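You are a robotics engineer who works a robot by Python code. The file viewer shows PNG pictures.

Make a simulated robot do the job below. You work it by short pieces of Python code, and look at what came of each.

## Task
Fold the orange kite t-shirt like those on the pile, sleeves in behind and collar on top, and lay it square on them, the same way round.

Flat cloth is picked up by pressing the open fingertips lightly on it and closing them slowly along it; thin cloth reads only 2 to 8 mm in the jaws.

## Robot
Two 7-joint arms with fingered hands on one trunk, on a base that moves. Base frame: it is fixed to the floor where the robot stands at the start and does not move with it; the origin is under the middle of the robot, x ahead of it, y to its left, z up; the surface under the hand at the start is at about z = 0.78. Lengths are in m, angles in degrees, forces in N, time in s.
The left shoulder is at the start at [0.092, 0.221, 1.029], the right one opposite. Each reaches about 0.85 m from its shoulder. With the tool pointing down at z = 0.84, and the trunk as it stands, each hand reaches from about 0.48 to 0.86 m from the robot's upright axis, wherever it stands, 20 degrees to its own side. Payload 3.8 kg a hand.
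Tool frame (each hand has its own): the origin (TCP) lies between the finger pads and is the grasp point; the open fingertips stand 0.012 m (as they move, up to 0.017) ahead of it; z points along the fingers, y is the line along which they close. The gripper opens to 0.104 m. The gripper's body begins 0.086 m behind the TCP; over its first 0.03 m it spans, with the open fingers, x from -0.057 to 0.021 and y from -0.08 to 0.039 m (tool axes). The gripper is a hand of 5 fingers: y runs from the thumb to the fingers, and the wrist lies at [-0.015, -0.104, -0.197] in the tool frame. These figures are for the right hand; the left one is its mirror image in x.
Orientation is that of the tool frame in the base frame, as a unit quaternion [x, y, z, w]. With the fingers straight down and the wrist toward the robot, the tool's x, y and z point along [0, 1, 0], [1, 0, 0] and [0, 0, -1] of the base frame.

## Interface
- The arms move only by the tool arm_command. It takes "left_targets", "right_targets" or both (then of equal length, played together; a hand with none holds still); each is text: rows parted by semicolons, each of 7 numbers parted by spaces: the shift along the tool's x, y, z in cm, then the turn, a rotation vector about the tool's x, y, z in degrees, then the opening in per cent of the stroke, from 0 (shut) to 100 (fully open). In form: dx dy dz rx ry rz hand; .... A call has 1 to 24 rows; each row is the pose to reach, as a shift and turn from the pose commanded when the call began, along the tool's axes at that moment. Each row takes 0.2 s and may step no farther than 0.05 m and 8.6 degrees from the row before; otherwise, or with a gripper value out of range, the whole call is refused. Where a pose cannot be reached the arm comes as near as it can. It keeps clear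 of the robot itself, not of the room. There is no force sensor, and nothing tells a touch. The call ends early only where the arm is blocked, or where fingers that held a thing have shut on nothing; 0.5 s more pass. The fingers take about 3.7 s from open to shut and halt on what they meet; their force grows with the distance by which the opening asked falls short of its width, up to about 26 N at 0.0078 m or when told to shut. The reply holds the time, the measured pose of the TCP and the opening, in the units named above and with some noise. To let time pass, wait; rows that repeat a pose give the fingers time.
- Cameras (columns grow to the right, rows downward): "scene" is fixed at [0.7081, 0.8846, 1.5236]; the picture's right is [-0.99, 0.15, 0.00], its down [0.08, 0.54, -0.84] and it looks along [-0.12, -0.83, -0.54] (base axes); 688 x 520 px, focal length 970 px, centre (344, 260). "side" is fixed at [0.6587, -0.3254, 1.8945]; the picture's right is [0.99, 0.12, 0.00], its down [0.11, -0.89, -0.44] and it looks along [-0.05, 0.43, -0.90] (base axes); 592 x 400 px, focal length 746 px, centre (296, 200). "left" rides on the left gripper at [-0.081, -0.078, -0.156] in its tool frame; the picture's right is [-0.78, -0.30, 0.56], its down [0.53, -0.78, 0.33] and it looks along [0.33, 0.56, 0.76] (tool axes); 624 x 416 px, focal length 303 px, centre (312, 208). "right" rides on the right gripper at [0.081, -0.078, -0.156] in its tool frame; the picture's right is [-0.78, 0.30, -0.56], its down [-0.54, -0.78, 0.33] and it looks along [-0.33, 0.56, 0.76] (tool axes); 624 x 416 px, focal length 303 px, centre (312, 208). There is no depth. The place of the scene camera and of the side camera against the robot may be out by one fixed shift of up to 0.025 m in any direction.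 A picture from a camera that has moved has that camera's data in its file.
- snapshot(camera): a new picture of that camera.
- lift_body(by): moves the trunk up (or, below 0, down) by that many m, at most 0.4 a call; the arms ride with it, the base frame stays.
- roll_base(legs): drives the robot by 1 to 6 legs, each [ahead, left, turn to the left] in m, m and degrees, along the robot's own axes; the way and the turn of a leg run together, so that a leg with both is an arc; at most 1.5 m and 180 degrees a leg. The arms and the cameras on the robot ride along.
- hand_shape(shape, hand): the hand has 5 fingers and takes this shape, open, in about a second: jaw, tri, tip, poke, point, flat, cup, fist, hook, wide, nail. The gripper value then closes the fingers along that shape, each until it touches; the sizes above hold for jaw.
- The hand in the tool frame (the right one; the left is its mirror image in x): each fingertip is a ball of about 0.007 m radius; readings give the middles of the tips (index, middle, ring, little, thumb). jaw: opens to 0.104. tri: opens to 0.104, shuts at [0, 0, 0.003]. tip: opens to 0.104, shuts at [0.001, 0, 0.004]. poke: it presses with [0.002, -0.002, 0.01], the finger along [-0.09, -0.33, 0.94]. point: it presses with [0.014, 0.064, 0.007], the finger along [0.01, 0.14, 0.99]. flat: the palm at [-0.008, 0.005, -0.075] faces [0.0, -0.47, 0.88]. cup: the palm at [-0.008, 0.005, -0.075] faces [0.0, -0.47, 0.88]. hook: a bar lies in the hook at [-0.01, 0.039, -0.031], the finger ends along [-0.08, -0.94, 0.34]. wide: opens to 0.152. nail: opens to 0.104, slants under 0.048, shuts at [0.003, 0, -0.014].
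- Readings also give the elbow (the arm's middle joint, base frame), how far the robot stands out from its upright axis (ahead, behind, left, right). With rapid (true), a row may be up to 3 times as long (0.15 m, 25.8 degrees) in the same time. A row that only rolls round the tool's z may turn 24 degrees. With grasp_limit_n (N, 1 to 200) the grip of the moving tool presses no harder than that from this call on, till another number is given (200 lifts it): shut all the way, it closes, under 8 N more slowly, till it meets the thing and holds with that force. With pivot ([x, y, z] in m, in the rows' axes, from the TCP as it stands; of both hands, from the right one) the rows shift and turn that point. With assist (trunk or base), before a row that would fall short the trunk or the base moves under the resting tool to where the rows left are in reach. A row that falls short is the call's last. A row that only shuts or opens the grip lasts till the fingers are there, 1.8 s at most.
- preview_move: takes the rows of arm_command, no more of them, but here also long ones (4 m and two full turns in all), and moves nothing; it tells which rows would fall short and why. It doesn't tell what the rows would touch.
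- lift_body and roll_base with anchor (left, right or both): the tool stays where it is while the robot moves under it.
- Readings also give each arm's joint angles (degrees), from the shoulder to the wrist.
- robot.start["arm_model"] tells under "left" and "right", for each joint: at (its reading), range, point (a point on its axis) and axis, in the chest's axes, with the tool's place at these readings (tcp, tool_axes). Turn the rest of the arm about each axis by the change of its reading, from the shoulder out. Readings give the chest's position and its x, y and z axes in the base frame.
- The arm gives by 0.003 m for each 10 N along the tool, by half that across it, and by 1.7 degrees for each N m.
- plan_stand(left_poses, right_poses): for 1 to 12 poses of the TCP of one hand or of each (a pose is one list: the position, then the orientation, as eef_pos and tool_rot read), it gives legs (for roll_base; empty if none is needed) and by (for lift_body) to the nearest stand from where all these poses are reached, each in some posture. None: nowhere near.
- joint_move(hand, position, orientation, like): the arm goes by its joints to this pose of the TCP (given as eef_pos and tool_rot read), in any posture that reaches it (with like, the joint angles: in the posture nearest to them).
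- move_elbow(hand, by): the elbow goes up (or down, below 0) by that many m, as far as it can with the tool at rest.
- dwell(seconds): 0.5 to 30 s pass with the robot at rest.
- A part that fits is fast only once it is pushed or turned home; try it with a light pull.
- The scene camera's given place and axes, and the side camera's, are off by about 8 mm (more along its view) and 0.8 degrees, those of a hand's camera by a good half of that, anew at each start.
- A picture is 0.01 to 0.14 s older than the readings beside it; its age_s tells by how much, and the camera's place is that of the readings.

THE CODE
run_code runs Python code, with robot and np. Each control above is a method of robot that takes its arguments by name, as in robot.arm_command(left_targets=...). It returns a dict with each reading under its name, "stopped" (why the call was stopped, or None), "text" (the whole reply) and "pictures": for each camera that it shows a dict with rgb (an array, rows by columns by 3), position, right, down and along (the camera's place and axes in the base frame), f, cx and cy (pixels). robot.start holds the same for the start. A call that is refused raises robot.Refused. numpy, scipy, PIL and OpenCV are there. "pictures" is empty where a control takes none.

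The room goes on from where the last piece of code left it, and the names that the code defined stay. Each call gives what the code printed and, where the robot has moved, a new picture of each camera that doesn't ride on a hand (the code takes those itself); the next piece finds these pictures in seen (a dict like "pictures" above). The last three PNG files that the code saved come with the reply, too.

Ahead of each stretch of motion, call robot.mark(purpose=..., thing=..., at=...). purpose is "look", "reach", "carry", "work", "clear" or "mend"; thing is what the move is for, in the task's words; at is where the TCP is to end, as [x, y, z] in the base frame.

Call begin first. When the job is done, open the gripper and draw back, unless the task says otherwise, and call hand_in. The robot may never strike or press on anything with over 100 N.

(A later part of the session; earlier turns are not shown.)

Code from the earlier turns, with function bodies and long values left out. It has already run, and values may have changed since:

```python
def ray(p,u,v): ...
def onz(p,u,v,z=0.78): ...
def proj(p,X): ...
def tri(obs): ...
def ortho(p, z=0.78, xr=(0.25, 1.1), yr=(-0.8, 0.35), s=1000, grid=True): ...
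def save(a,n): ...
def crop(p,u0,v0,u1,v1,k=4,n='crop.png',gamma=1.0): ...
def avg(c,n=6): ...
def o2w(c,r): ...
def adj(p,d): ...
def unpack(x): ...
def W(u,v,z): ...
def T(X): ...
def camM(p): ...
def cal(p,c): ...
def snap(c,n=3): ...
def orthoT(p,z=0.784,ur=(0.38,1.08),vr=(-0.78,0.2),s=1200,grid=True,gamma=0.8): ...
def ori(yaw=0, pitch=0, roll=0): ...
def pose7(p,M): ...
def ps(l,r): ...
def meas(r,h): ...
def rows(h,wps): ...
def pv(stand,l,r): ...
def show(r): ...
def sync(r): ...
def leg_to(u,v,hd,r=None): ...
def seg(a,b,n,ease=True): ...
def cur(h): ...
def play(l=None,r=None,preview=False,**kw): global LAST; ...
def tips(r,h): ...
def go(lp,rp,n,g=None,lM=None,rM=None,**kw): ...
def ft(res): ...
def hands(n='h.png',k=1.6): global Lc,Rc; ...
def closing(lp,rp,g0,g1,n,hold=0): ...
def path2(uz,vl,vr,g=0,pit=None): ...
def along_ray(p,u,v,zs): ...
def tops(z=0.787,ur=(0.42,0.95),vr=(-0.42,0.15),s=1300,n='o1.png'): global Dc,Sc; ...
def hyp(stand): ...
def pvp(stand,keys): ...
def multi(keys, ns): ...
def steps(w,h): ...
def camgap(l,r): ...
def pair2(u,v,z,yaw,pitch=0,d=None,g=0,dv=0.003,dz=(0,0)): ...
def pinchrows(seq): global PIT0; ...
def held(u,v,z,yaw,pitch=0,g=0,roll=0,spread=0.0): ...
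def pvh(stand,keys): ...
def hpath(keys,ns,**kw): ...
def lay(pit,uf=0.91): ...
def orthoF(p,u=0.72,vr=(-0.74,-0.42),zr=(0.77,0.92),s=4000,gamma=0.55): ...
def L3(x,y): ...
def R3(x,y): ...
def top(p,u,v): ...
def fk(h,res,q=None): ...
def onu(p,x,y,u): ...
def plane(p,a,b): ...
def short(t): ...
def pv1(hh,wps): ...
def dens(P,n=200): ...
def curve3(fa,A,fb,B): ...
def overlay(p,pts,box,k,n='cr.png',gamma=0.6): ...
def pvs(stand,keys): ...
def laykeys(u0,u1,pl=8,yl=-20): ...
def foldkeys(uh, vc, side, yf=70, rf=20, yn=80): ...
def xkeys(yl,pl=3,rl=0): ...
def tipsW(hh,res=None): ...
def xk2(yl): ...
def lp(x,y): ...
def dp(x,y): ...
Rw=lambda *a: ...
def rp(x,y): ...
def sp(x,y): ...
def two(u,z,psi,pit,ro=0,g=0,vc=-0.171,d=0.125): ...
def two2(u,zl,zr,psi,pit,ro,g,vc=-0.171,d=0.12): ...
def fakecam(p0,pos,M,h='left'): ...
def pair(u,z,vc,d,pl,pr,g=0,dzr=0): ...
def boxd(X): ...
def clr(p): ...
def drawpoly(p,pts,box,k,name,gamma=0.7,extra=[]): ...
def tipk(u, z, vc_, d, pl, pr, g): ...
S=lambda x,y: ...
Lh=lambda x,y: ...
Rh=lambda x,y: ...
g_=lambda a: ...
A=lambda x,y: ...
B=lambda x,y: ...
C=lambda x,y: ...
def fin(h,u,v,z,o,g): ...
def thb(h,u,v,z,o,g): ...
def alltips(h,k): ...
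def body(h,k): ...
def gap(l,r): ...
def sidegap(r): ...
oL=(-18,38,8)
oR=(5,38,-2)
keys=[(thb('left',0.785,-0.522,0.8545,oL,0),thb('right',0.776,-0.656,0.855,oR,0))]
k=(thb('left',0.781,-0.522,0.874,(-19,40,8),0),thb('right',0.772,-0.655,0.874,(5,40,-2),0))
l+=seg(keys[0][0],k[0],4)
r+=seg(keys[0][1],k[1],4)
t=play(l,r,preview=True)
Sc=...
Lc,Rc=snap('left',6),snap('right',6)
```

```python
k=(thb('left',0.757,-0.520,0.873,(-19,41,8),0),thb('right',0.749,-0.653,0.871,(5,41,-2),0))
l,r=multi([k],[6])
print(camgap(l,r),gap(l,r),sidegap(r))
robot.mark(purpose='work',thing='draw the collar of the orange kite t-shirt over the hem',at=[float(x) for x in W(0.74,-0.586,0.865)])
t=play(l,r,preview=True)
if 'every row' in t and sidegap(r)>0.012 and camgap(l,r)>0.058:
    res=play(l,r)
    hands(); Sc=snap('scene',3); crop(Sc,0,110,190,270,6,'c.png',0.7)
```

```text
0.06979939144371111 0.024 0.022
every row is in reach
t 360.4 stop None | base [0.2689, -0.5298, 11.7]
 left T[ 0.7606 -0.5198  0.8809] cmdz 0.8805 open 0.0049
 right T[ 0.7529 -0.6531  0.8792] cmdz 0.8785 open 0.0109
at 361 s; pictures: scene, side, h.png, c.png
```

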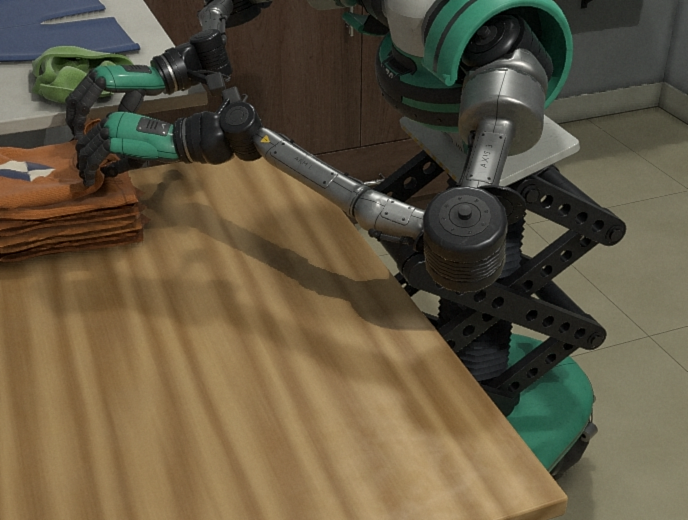

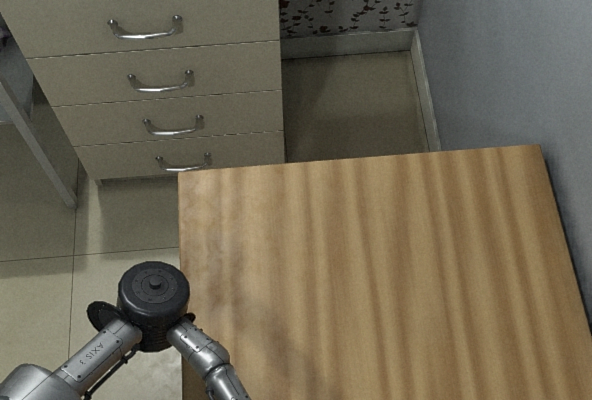

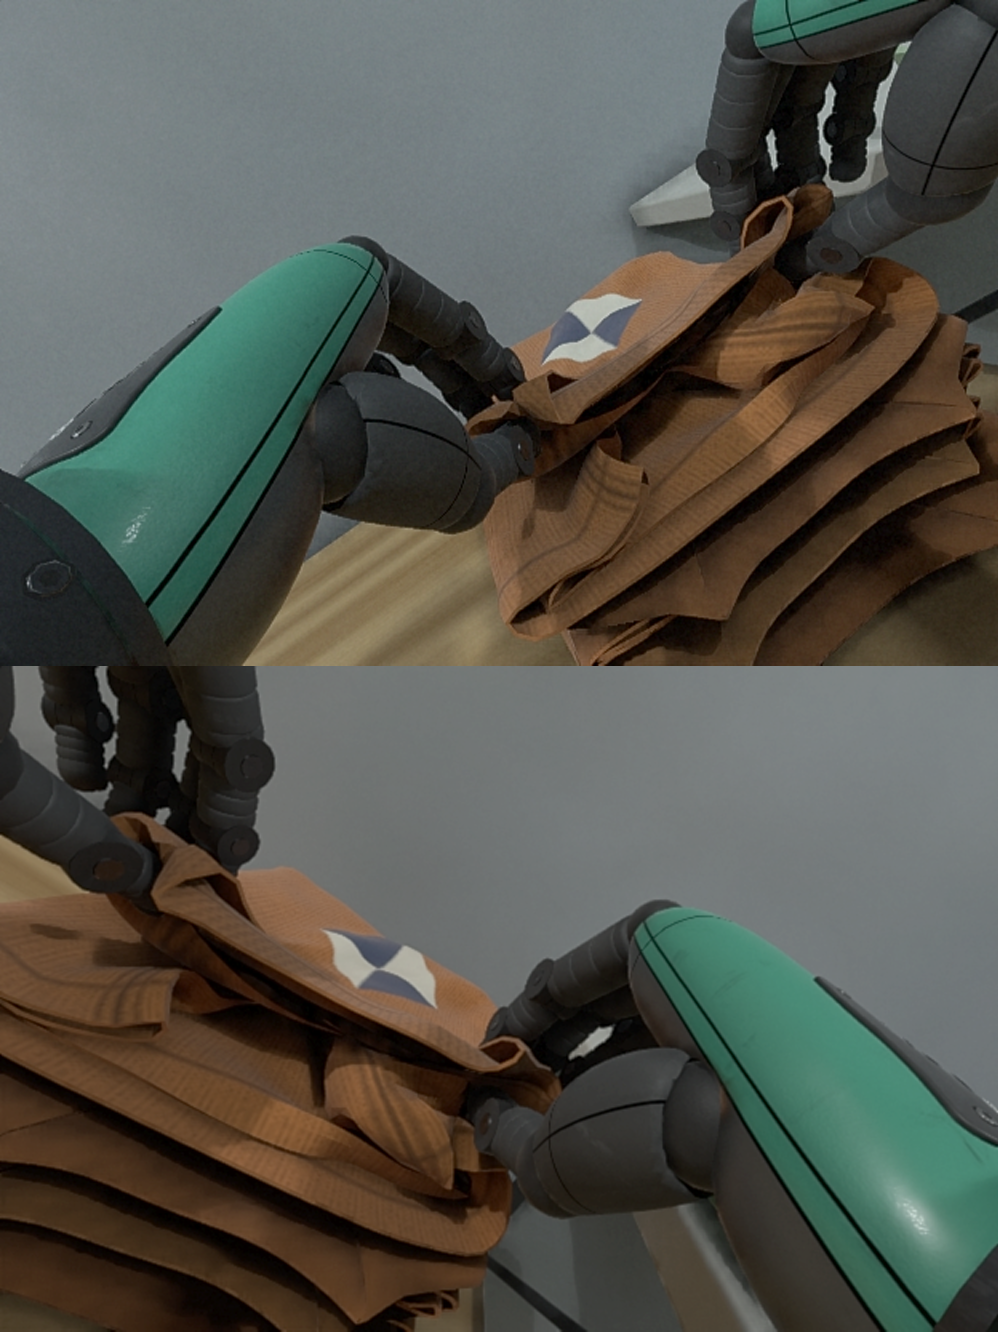

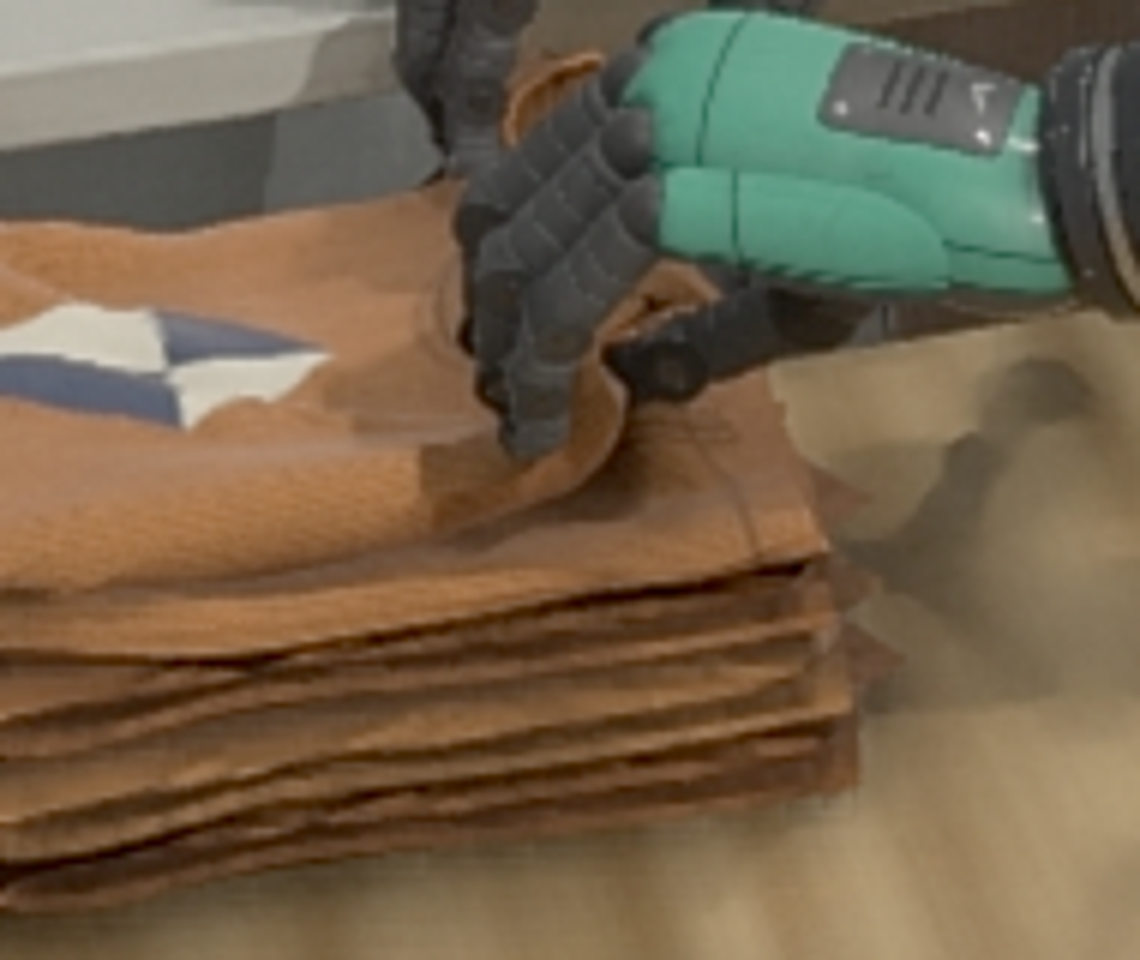

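```python
k1=(thb('left',0.745,-0.519,0.863,(-19,41,8),0),thb('right',0.739,-0.652,0.863,(5,41,-2),0))
l,r=multi([k1],[4])
t=play(l,r,preview=True)
if 'every row' in t:
    res=play(l,r)
    k2=(thb('left',0.736,-0.516,0.861,(-19,40,8),20),thb('right',0.730,-0.652,0.862,(5,40,-2),24))
    k3=(thb('left',0.705,-0.508,0.862,(-19,38,8),34),thb('right',0.700,-0.653,0.864,(5,38,-2),36))
    k4=(thb('left',0.675,-0.505,0.885,(-19,26,9),36),thb('right',0.672,-0.650,0.888,(8,26,-4),36))
    k5=two2(0.715,0.955,0.955,15,4,11,30,vc=-0.585,d=0.125)
    l,r=multi([k2,k3,k4,k5],[6,5,5,6])
    print(camgap(l,r),gap(l,r),sidegap(r))
    robot.mark(purpose='clear',thing='shoulders of the orange kite t-shirt',at=[float(x) for x in W(0.715,-0.585,0.955)])
    t=play(l,r,preview=True)
    if 'every row' in t and sidegap(r)>0.012 and camgap(l,r)>0.058:
        res=play(l,r)
hands(); Sc=snap('scene',3); crop(Sc,0,110,190,270,6,'c.png',0.7)
Lc,Rc=snap('left',4),snap('right',4)
save(np.hstack([g_(orthoT(Lc,0.855,(0.66,0.98),(-0.72,-0.44),2400)),g_(orthoT(Rc,0.855,(0.66,0.98),(-0.72,-0.44),2400))]),'o1.png')
```

```text
every row is in reach
t 365.7 stop None | base [0.2689, -0.5298, 11.7]
 left T[ 0.7493 -0.5194  0.8711] cmdz 0.8705 open 0.0049
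 right T[ 0.7435 -0.6517  0.8707] cmdz 0.8705 open 0.0109
0.06923116475119725 0.025 0.023
every row is in reach
t 370.7 stop None | base [0.2689, -0.5298, 11.7]
 left T[ 0.7148 -0.5219  0.9551] cmdz 0.9550 open 0.0308
 right T[ 0.7156 -0.6469  0.9554] cmdz 0.9550 open 0.0318
at 371 s; pictures: scene, side, h.png, c.png, o1.png
```

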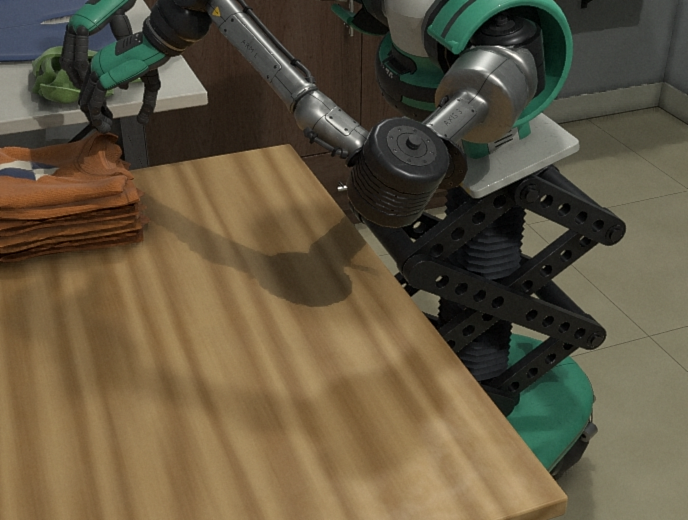

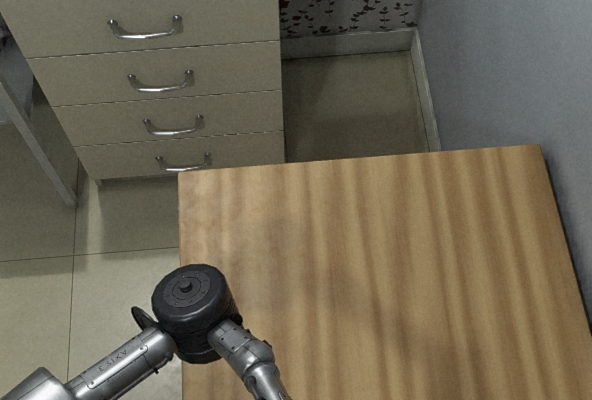

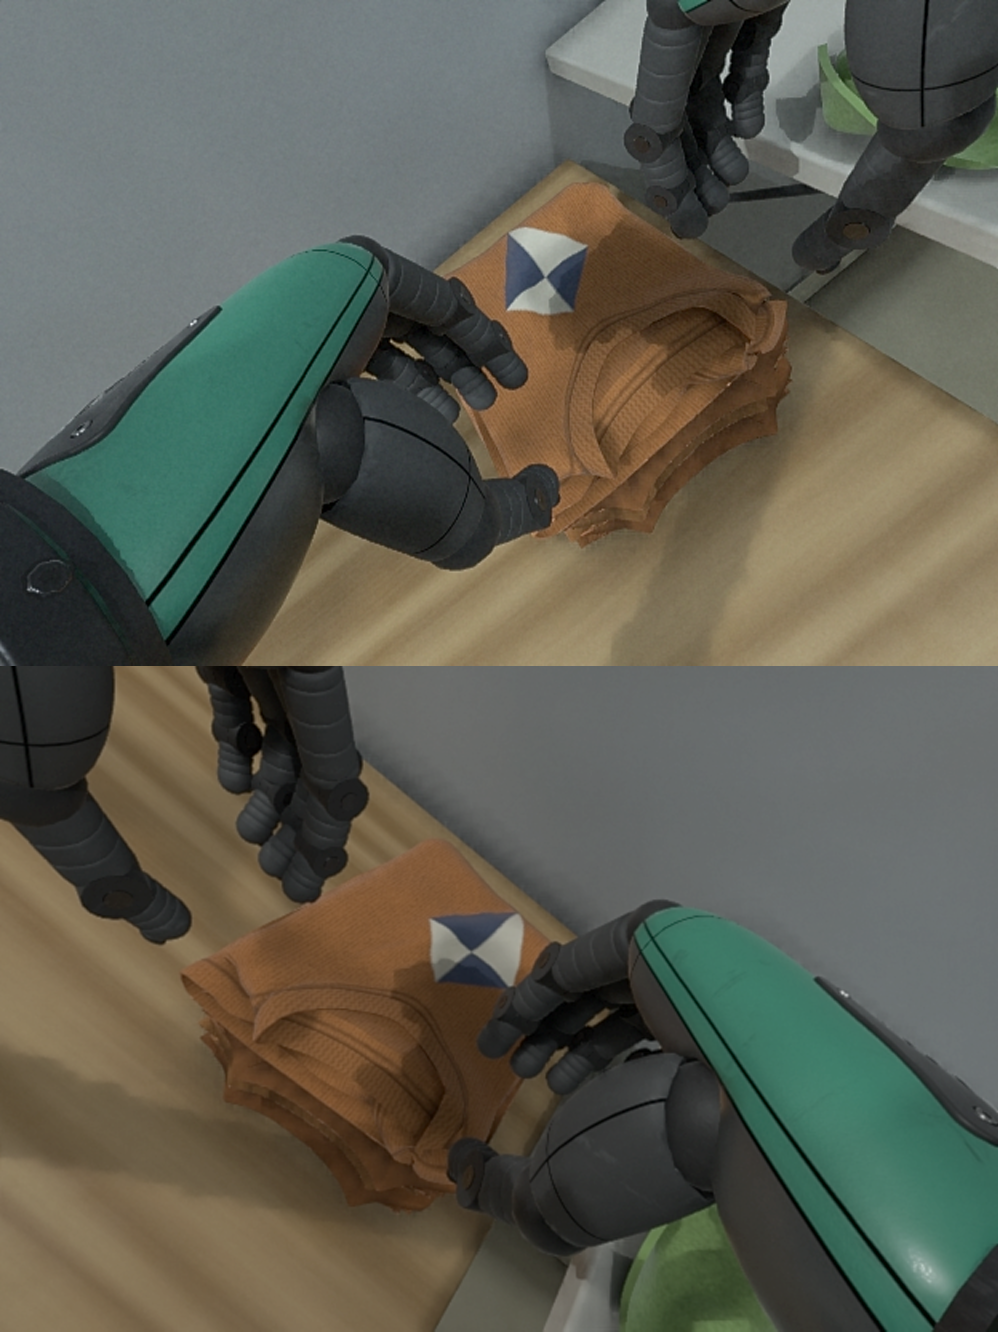

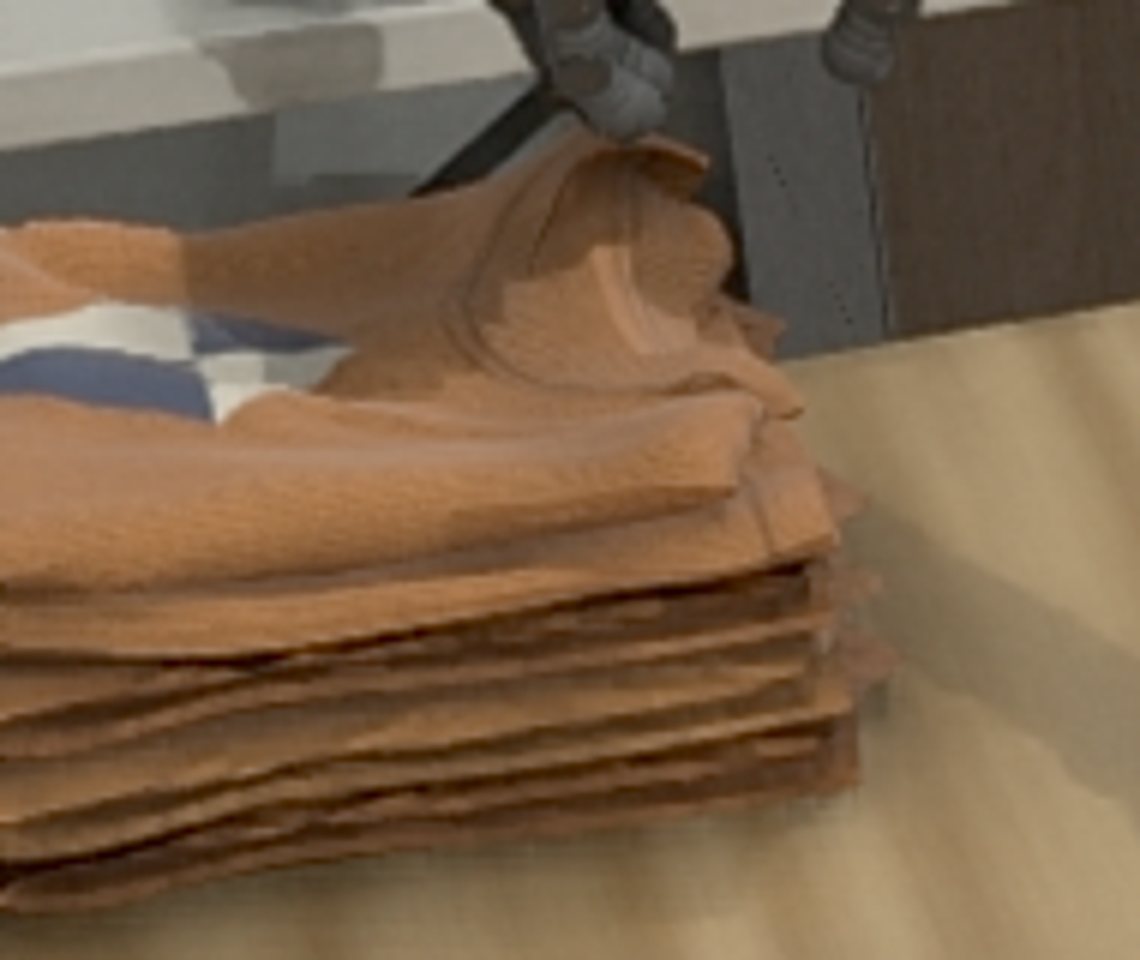

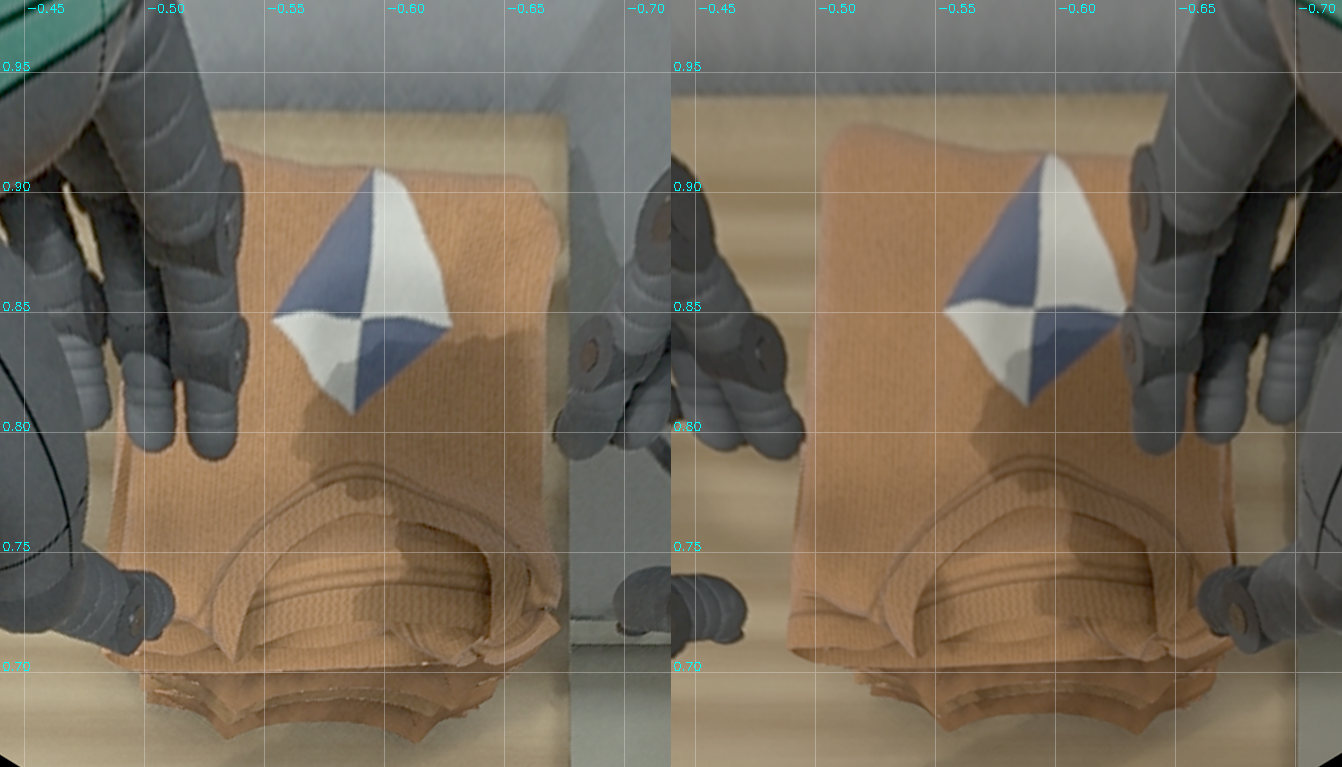

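```python
Lc,Rc=snap('left',6),snap('right',6)
crop(Lc,390,160,510,280,9,'a.png',0.7); crop(Rc,200,250,330,350,9,'b.png',0.55); crop(Sc,60,115,160,215,10,'c.png',0.7)
```

```text
at 371 s; pictures: a.png, b.png, c.png
```

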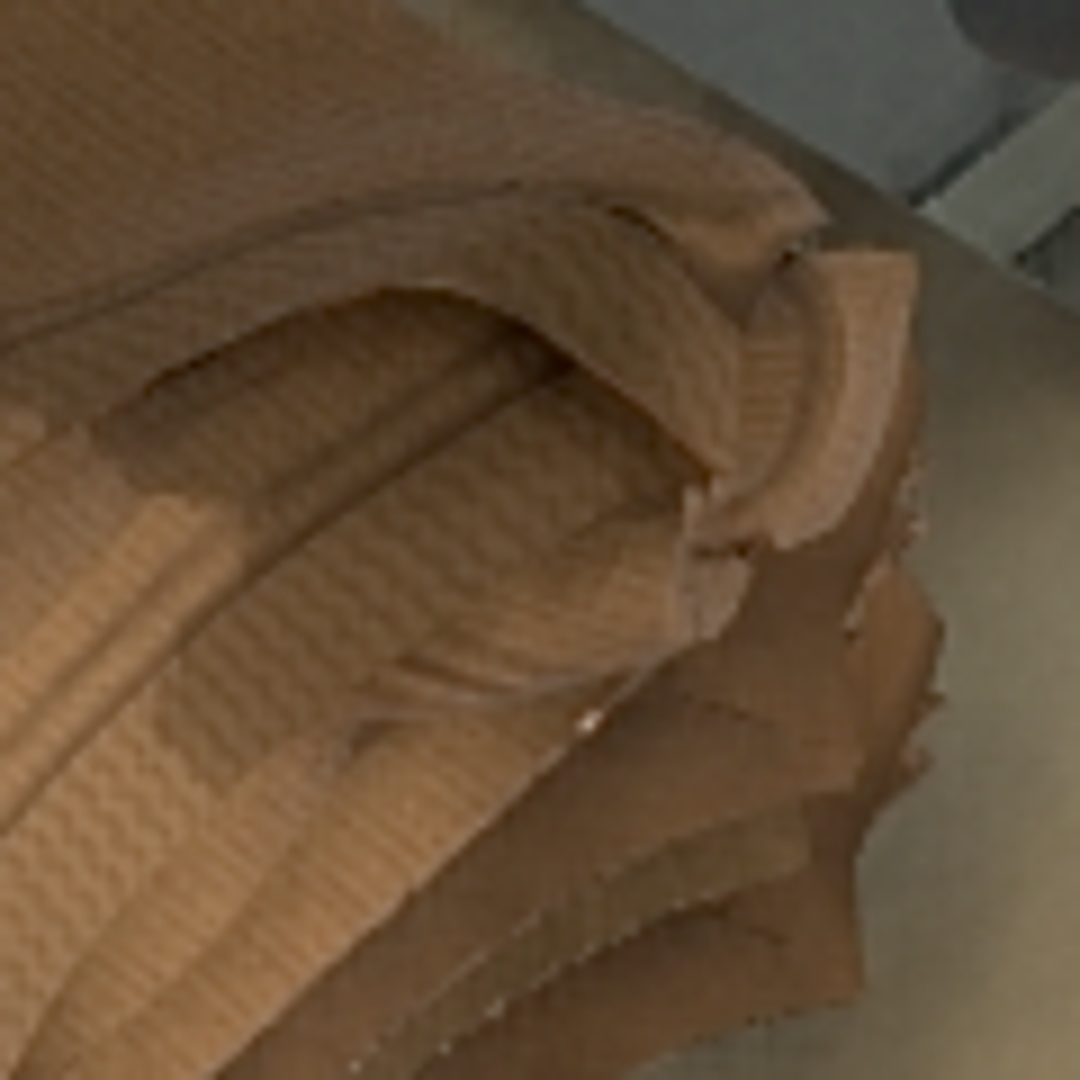

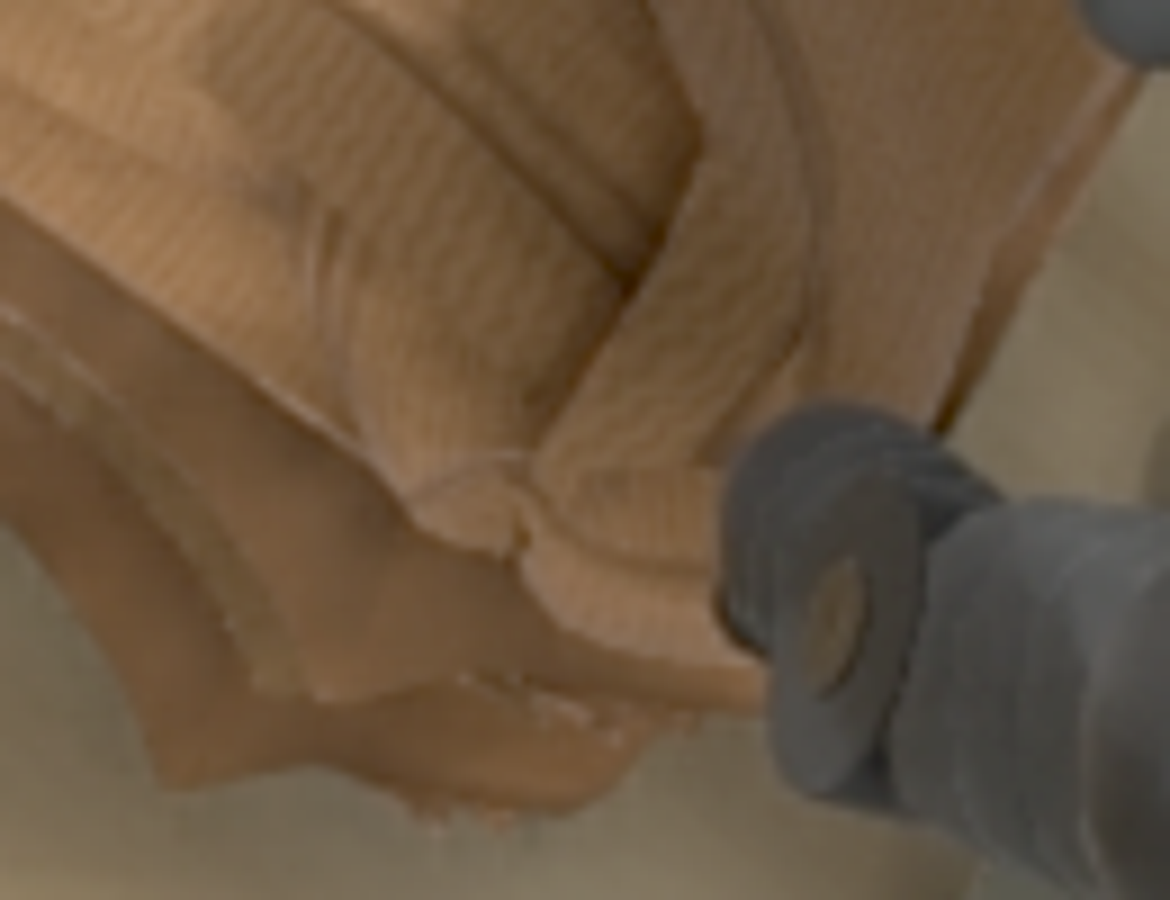

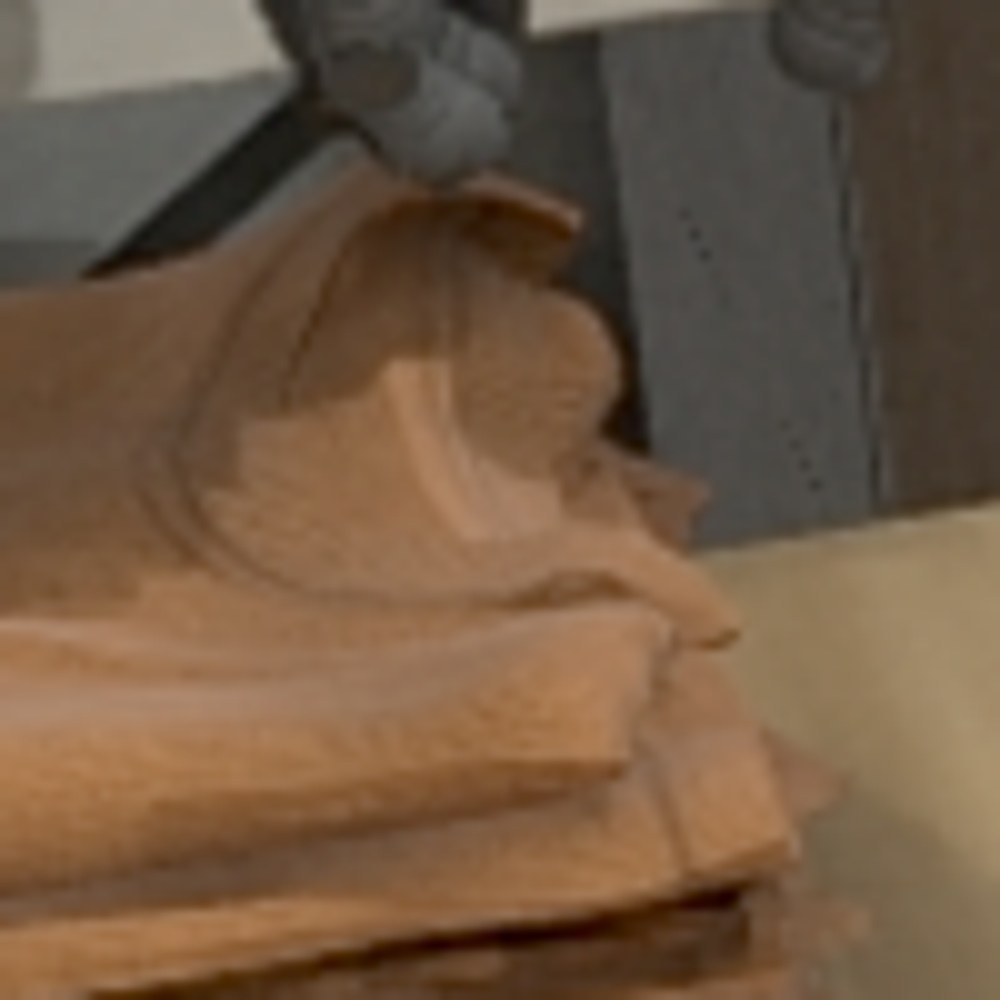

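```python
Lk=cur('left'); oR=(10,5,-7)
keys=[(Lk,fin('right',0.745,-0.650,0.90,oR,30)),(Lk,fin('right',0.741,-0.650,0.868,oR,30)),(Lk,fin('right',0.732,-0.651,0.8505,oR,30)),(Lk,fin('right',0.730,-0.651,0.8495,oR,30)),(Lk,fin('right',0.730,-0.650,0.88,oR,30)),(Lk,(W(0.69,-0.648,0.945),ori(13,6,-9),32))]
l,r=multi(keys,[4,3,3,3,3,4])
print(alltips('right',keys[3][1]))
print(camgap(l,r),gap(l,r),sidegap(r))
robot.mark(purpose='work',thing='pat the right shoulder of the orange kite t-shirt flat',at=[float(x) for x in keys[3][1][0]])
t=play(None,r,preview=True)
if 'every row' in t and sidegap(r)>0.012 and camgap(l,r)>0.058:
    res=play(None,r)
    hands(); Sc=snap('scene',3); crop(Sc,0,110,190,270,6,'c.png',0.7)
    Lc,Rc=snap('left',4),snap('right',4)
    save(np.hstack([g_(orthoT(Lc,0.855,(0.66,0.98),(-0.72,-0.44),2400)),g_(orthoT(Rc,0.855,(0.66,0.98),(-0.72,-0.44),2400))]),'o1.png')
```

```text
[[ 0.727 -0.634  0.852]
 [ 0.73  -0.651  0.85 ]
 [ 0.733 -0.668  0.851]
 [ 0.737 -0.684  0.862]
 [ 0.683 -0.648  0.848]]
0.06953908158026265 0.017 0.027
every row is in reach
t 375.1 stop None | base [0.2689, -0.5298, 11.7]
 left T[ 0.7144 -0.5217  0.9555] cmdz 0.9550 open 0.0308
 right T[ 0.6891 -0.6479  0.9455] cmdz 0.9450 open 0.0329
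at 375 s; pictures: scene, side, h.png, c.png, o1.png
```

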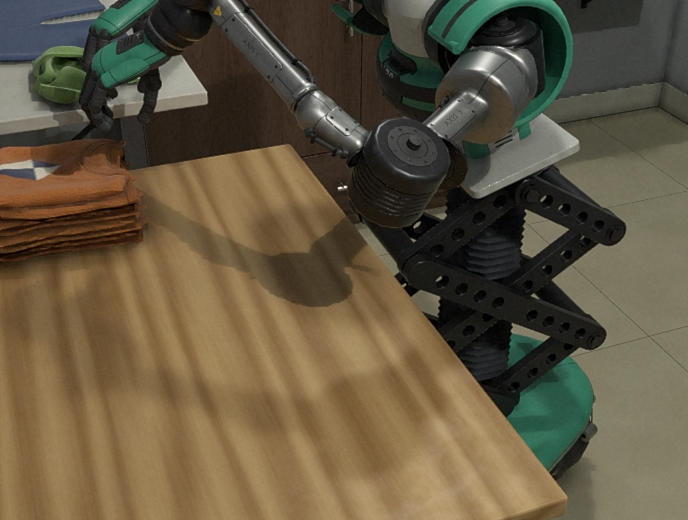

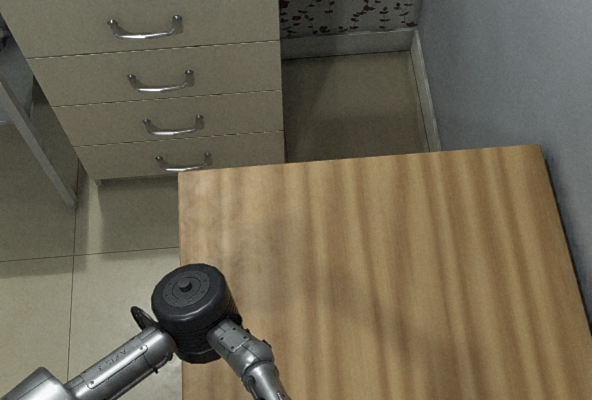

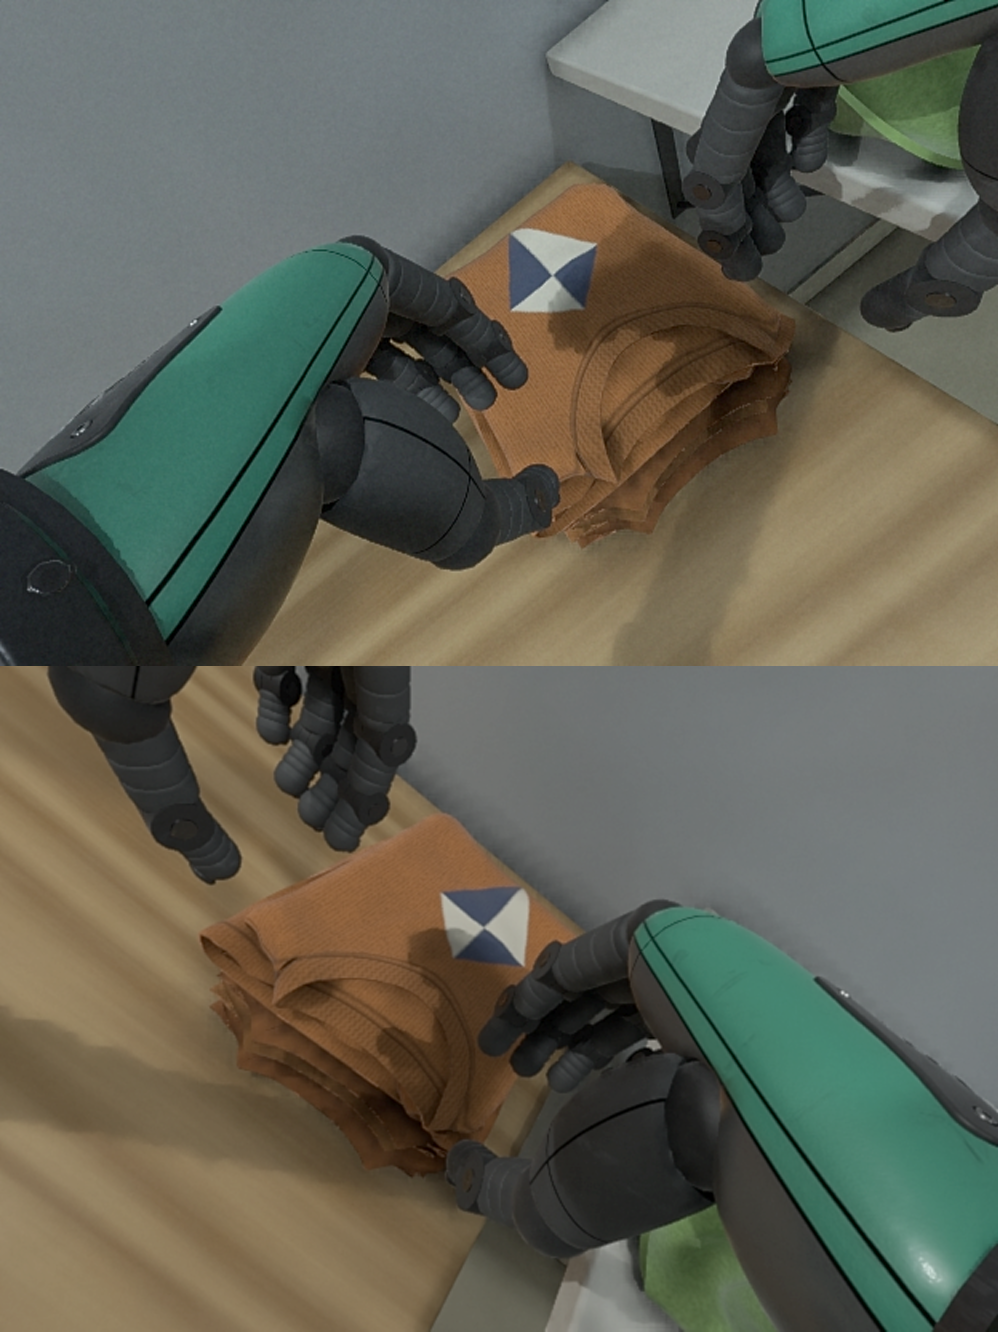

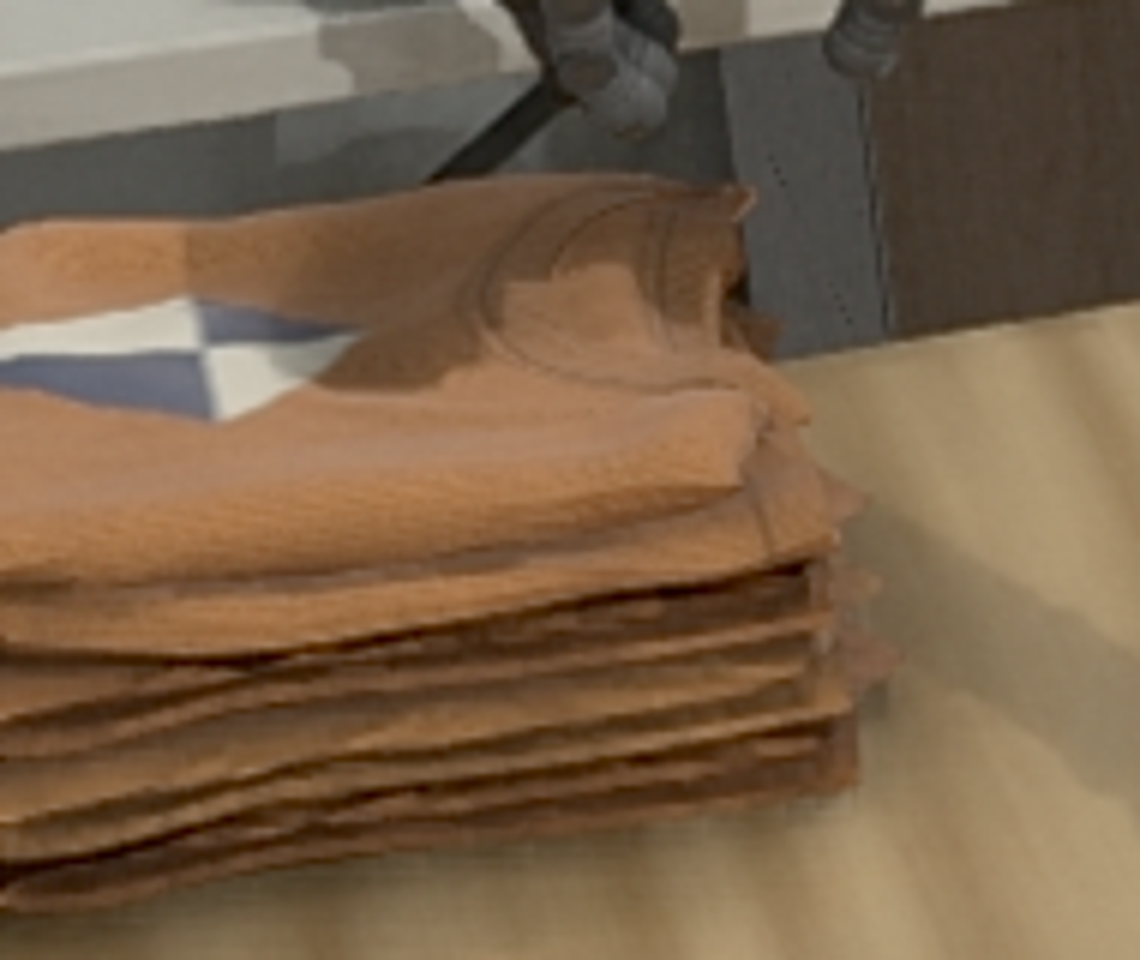

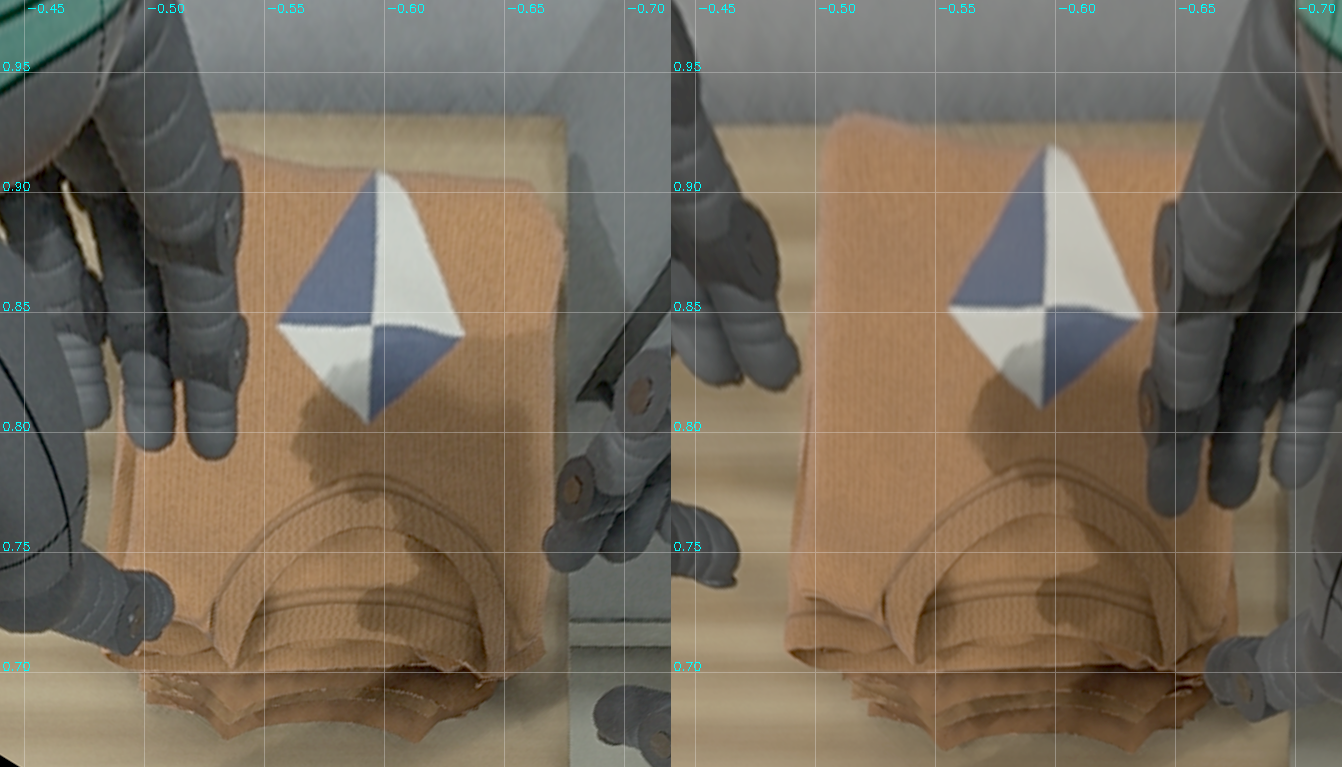

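```python
k=((W(0.63,-0.46,0.99),ori(-12,8,8),80),(W(0.63,-0.66,0.99),ori(10,8,-7),80))
l,r=multi([k],[9])
print(camgap(l,r),gap(l,r),sidegap(r))
robot.mark(purpose='clear',thing='hands clear of the pile',at=[float(x) for x in W(0.63,-0.56,0.99)])
t=play(l,r,preview=True)
if 'every row' in t and sidegap(r)>0.012 and camgap(l,r)>0.058:
    res=play(l,r)
    hands(); Sc=snap('scene',4); crop(Sc,0,0,260,290,4,'c.png',0.7)
    Lc,Rc=snap('left',4),snap('right',4)
    save(np.hstack([g_(orthoT(Lc,0.862,(0.64,0.98),(-0.72,-0.44),2400)),g_(orthoT(Rc,0.862,(0.64,0.98),(-0.72,-0.44),2400))]),'o1.png')
```

```text
0.07970394556982499 0.036 0.067
every row is in reach
t 377.8 stop None | base [0.2689, -0.5298, 11.7]
 left T[ 0.6298 -0.4588  0.9896] cmdz 0.9900 open 0.0843
 right T[ 0.6294 -0.6596  0.9905] cmdz 0.9900 open 0.0826
at 378 s; pictures: scene, side, h.png, c.png, o1.png
```

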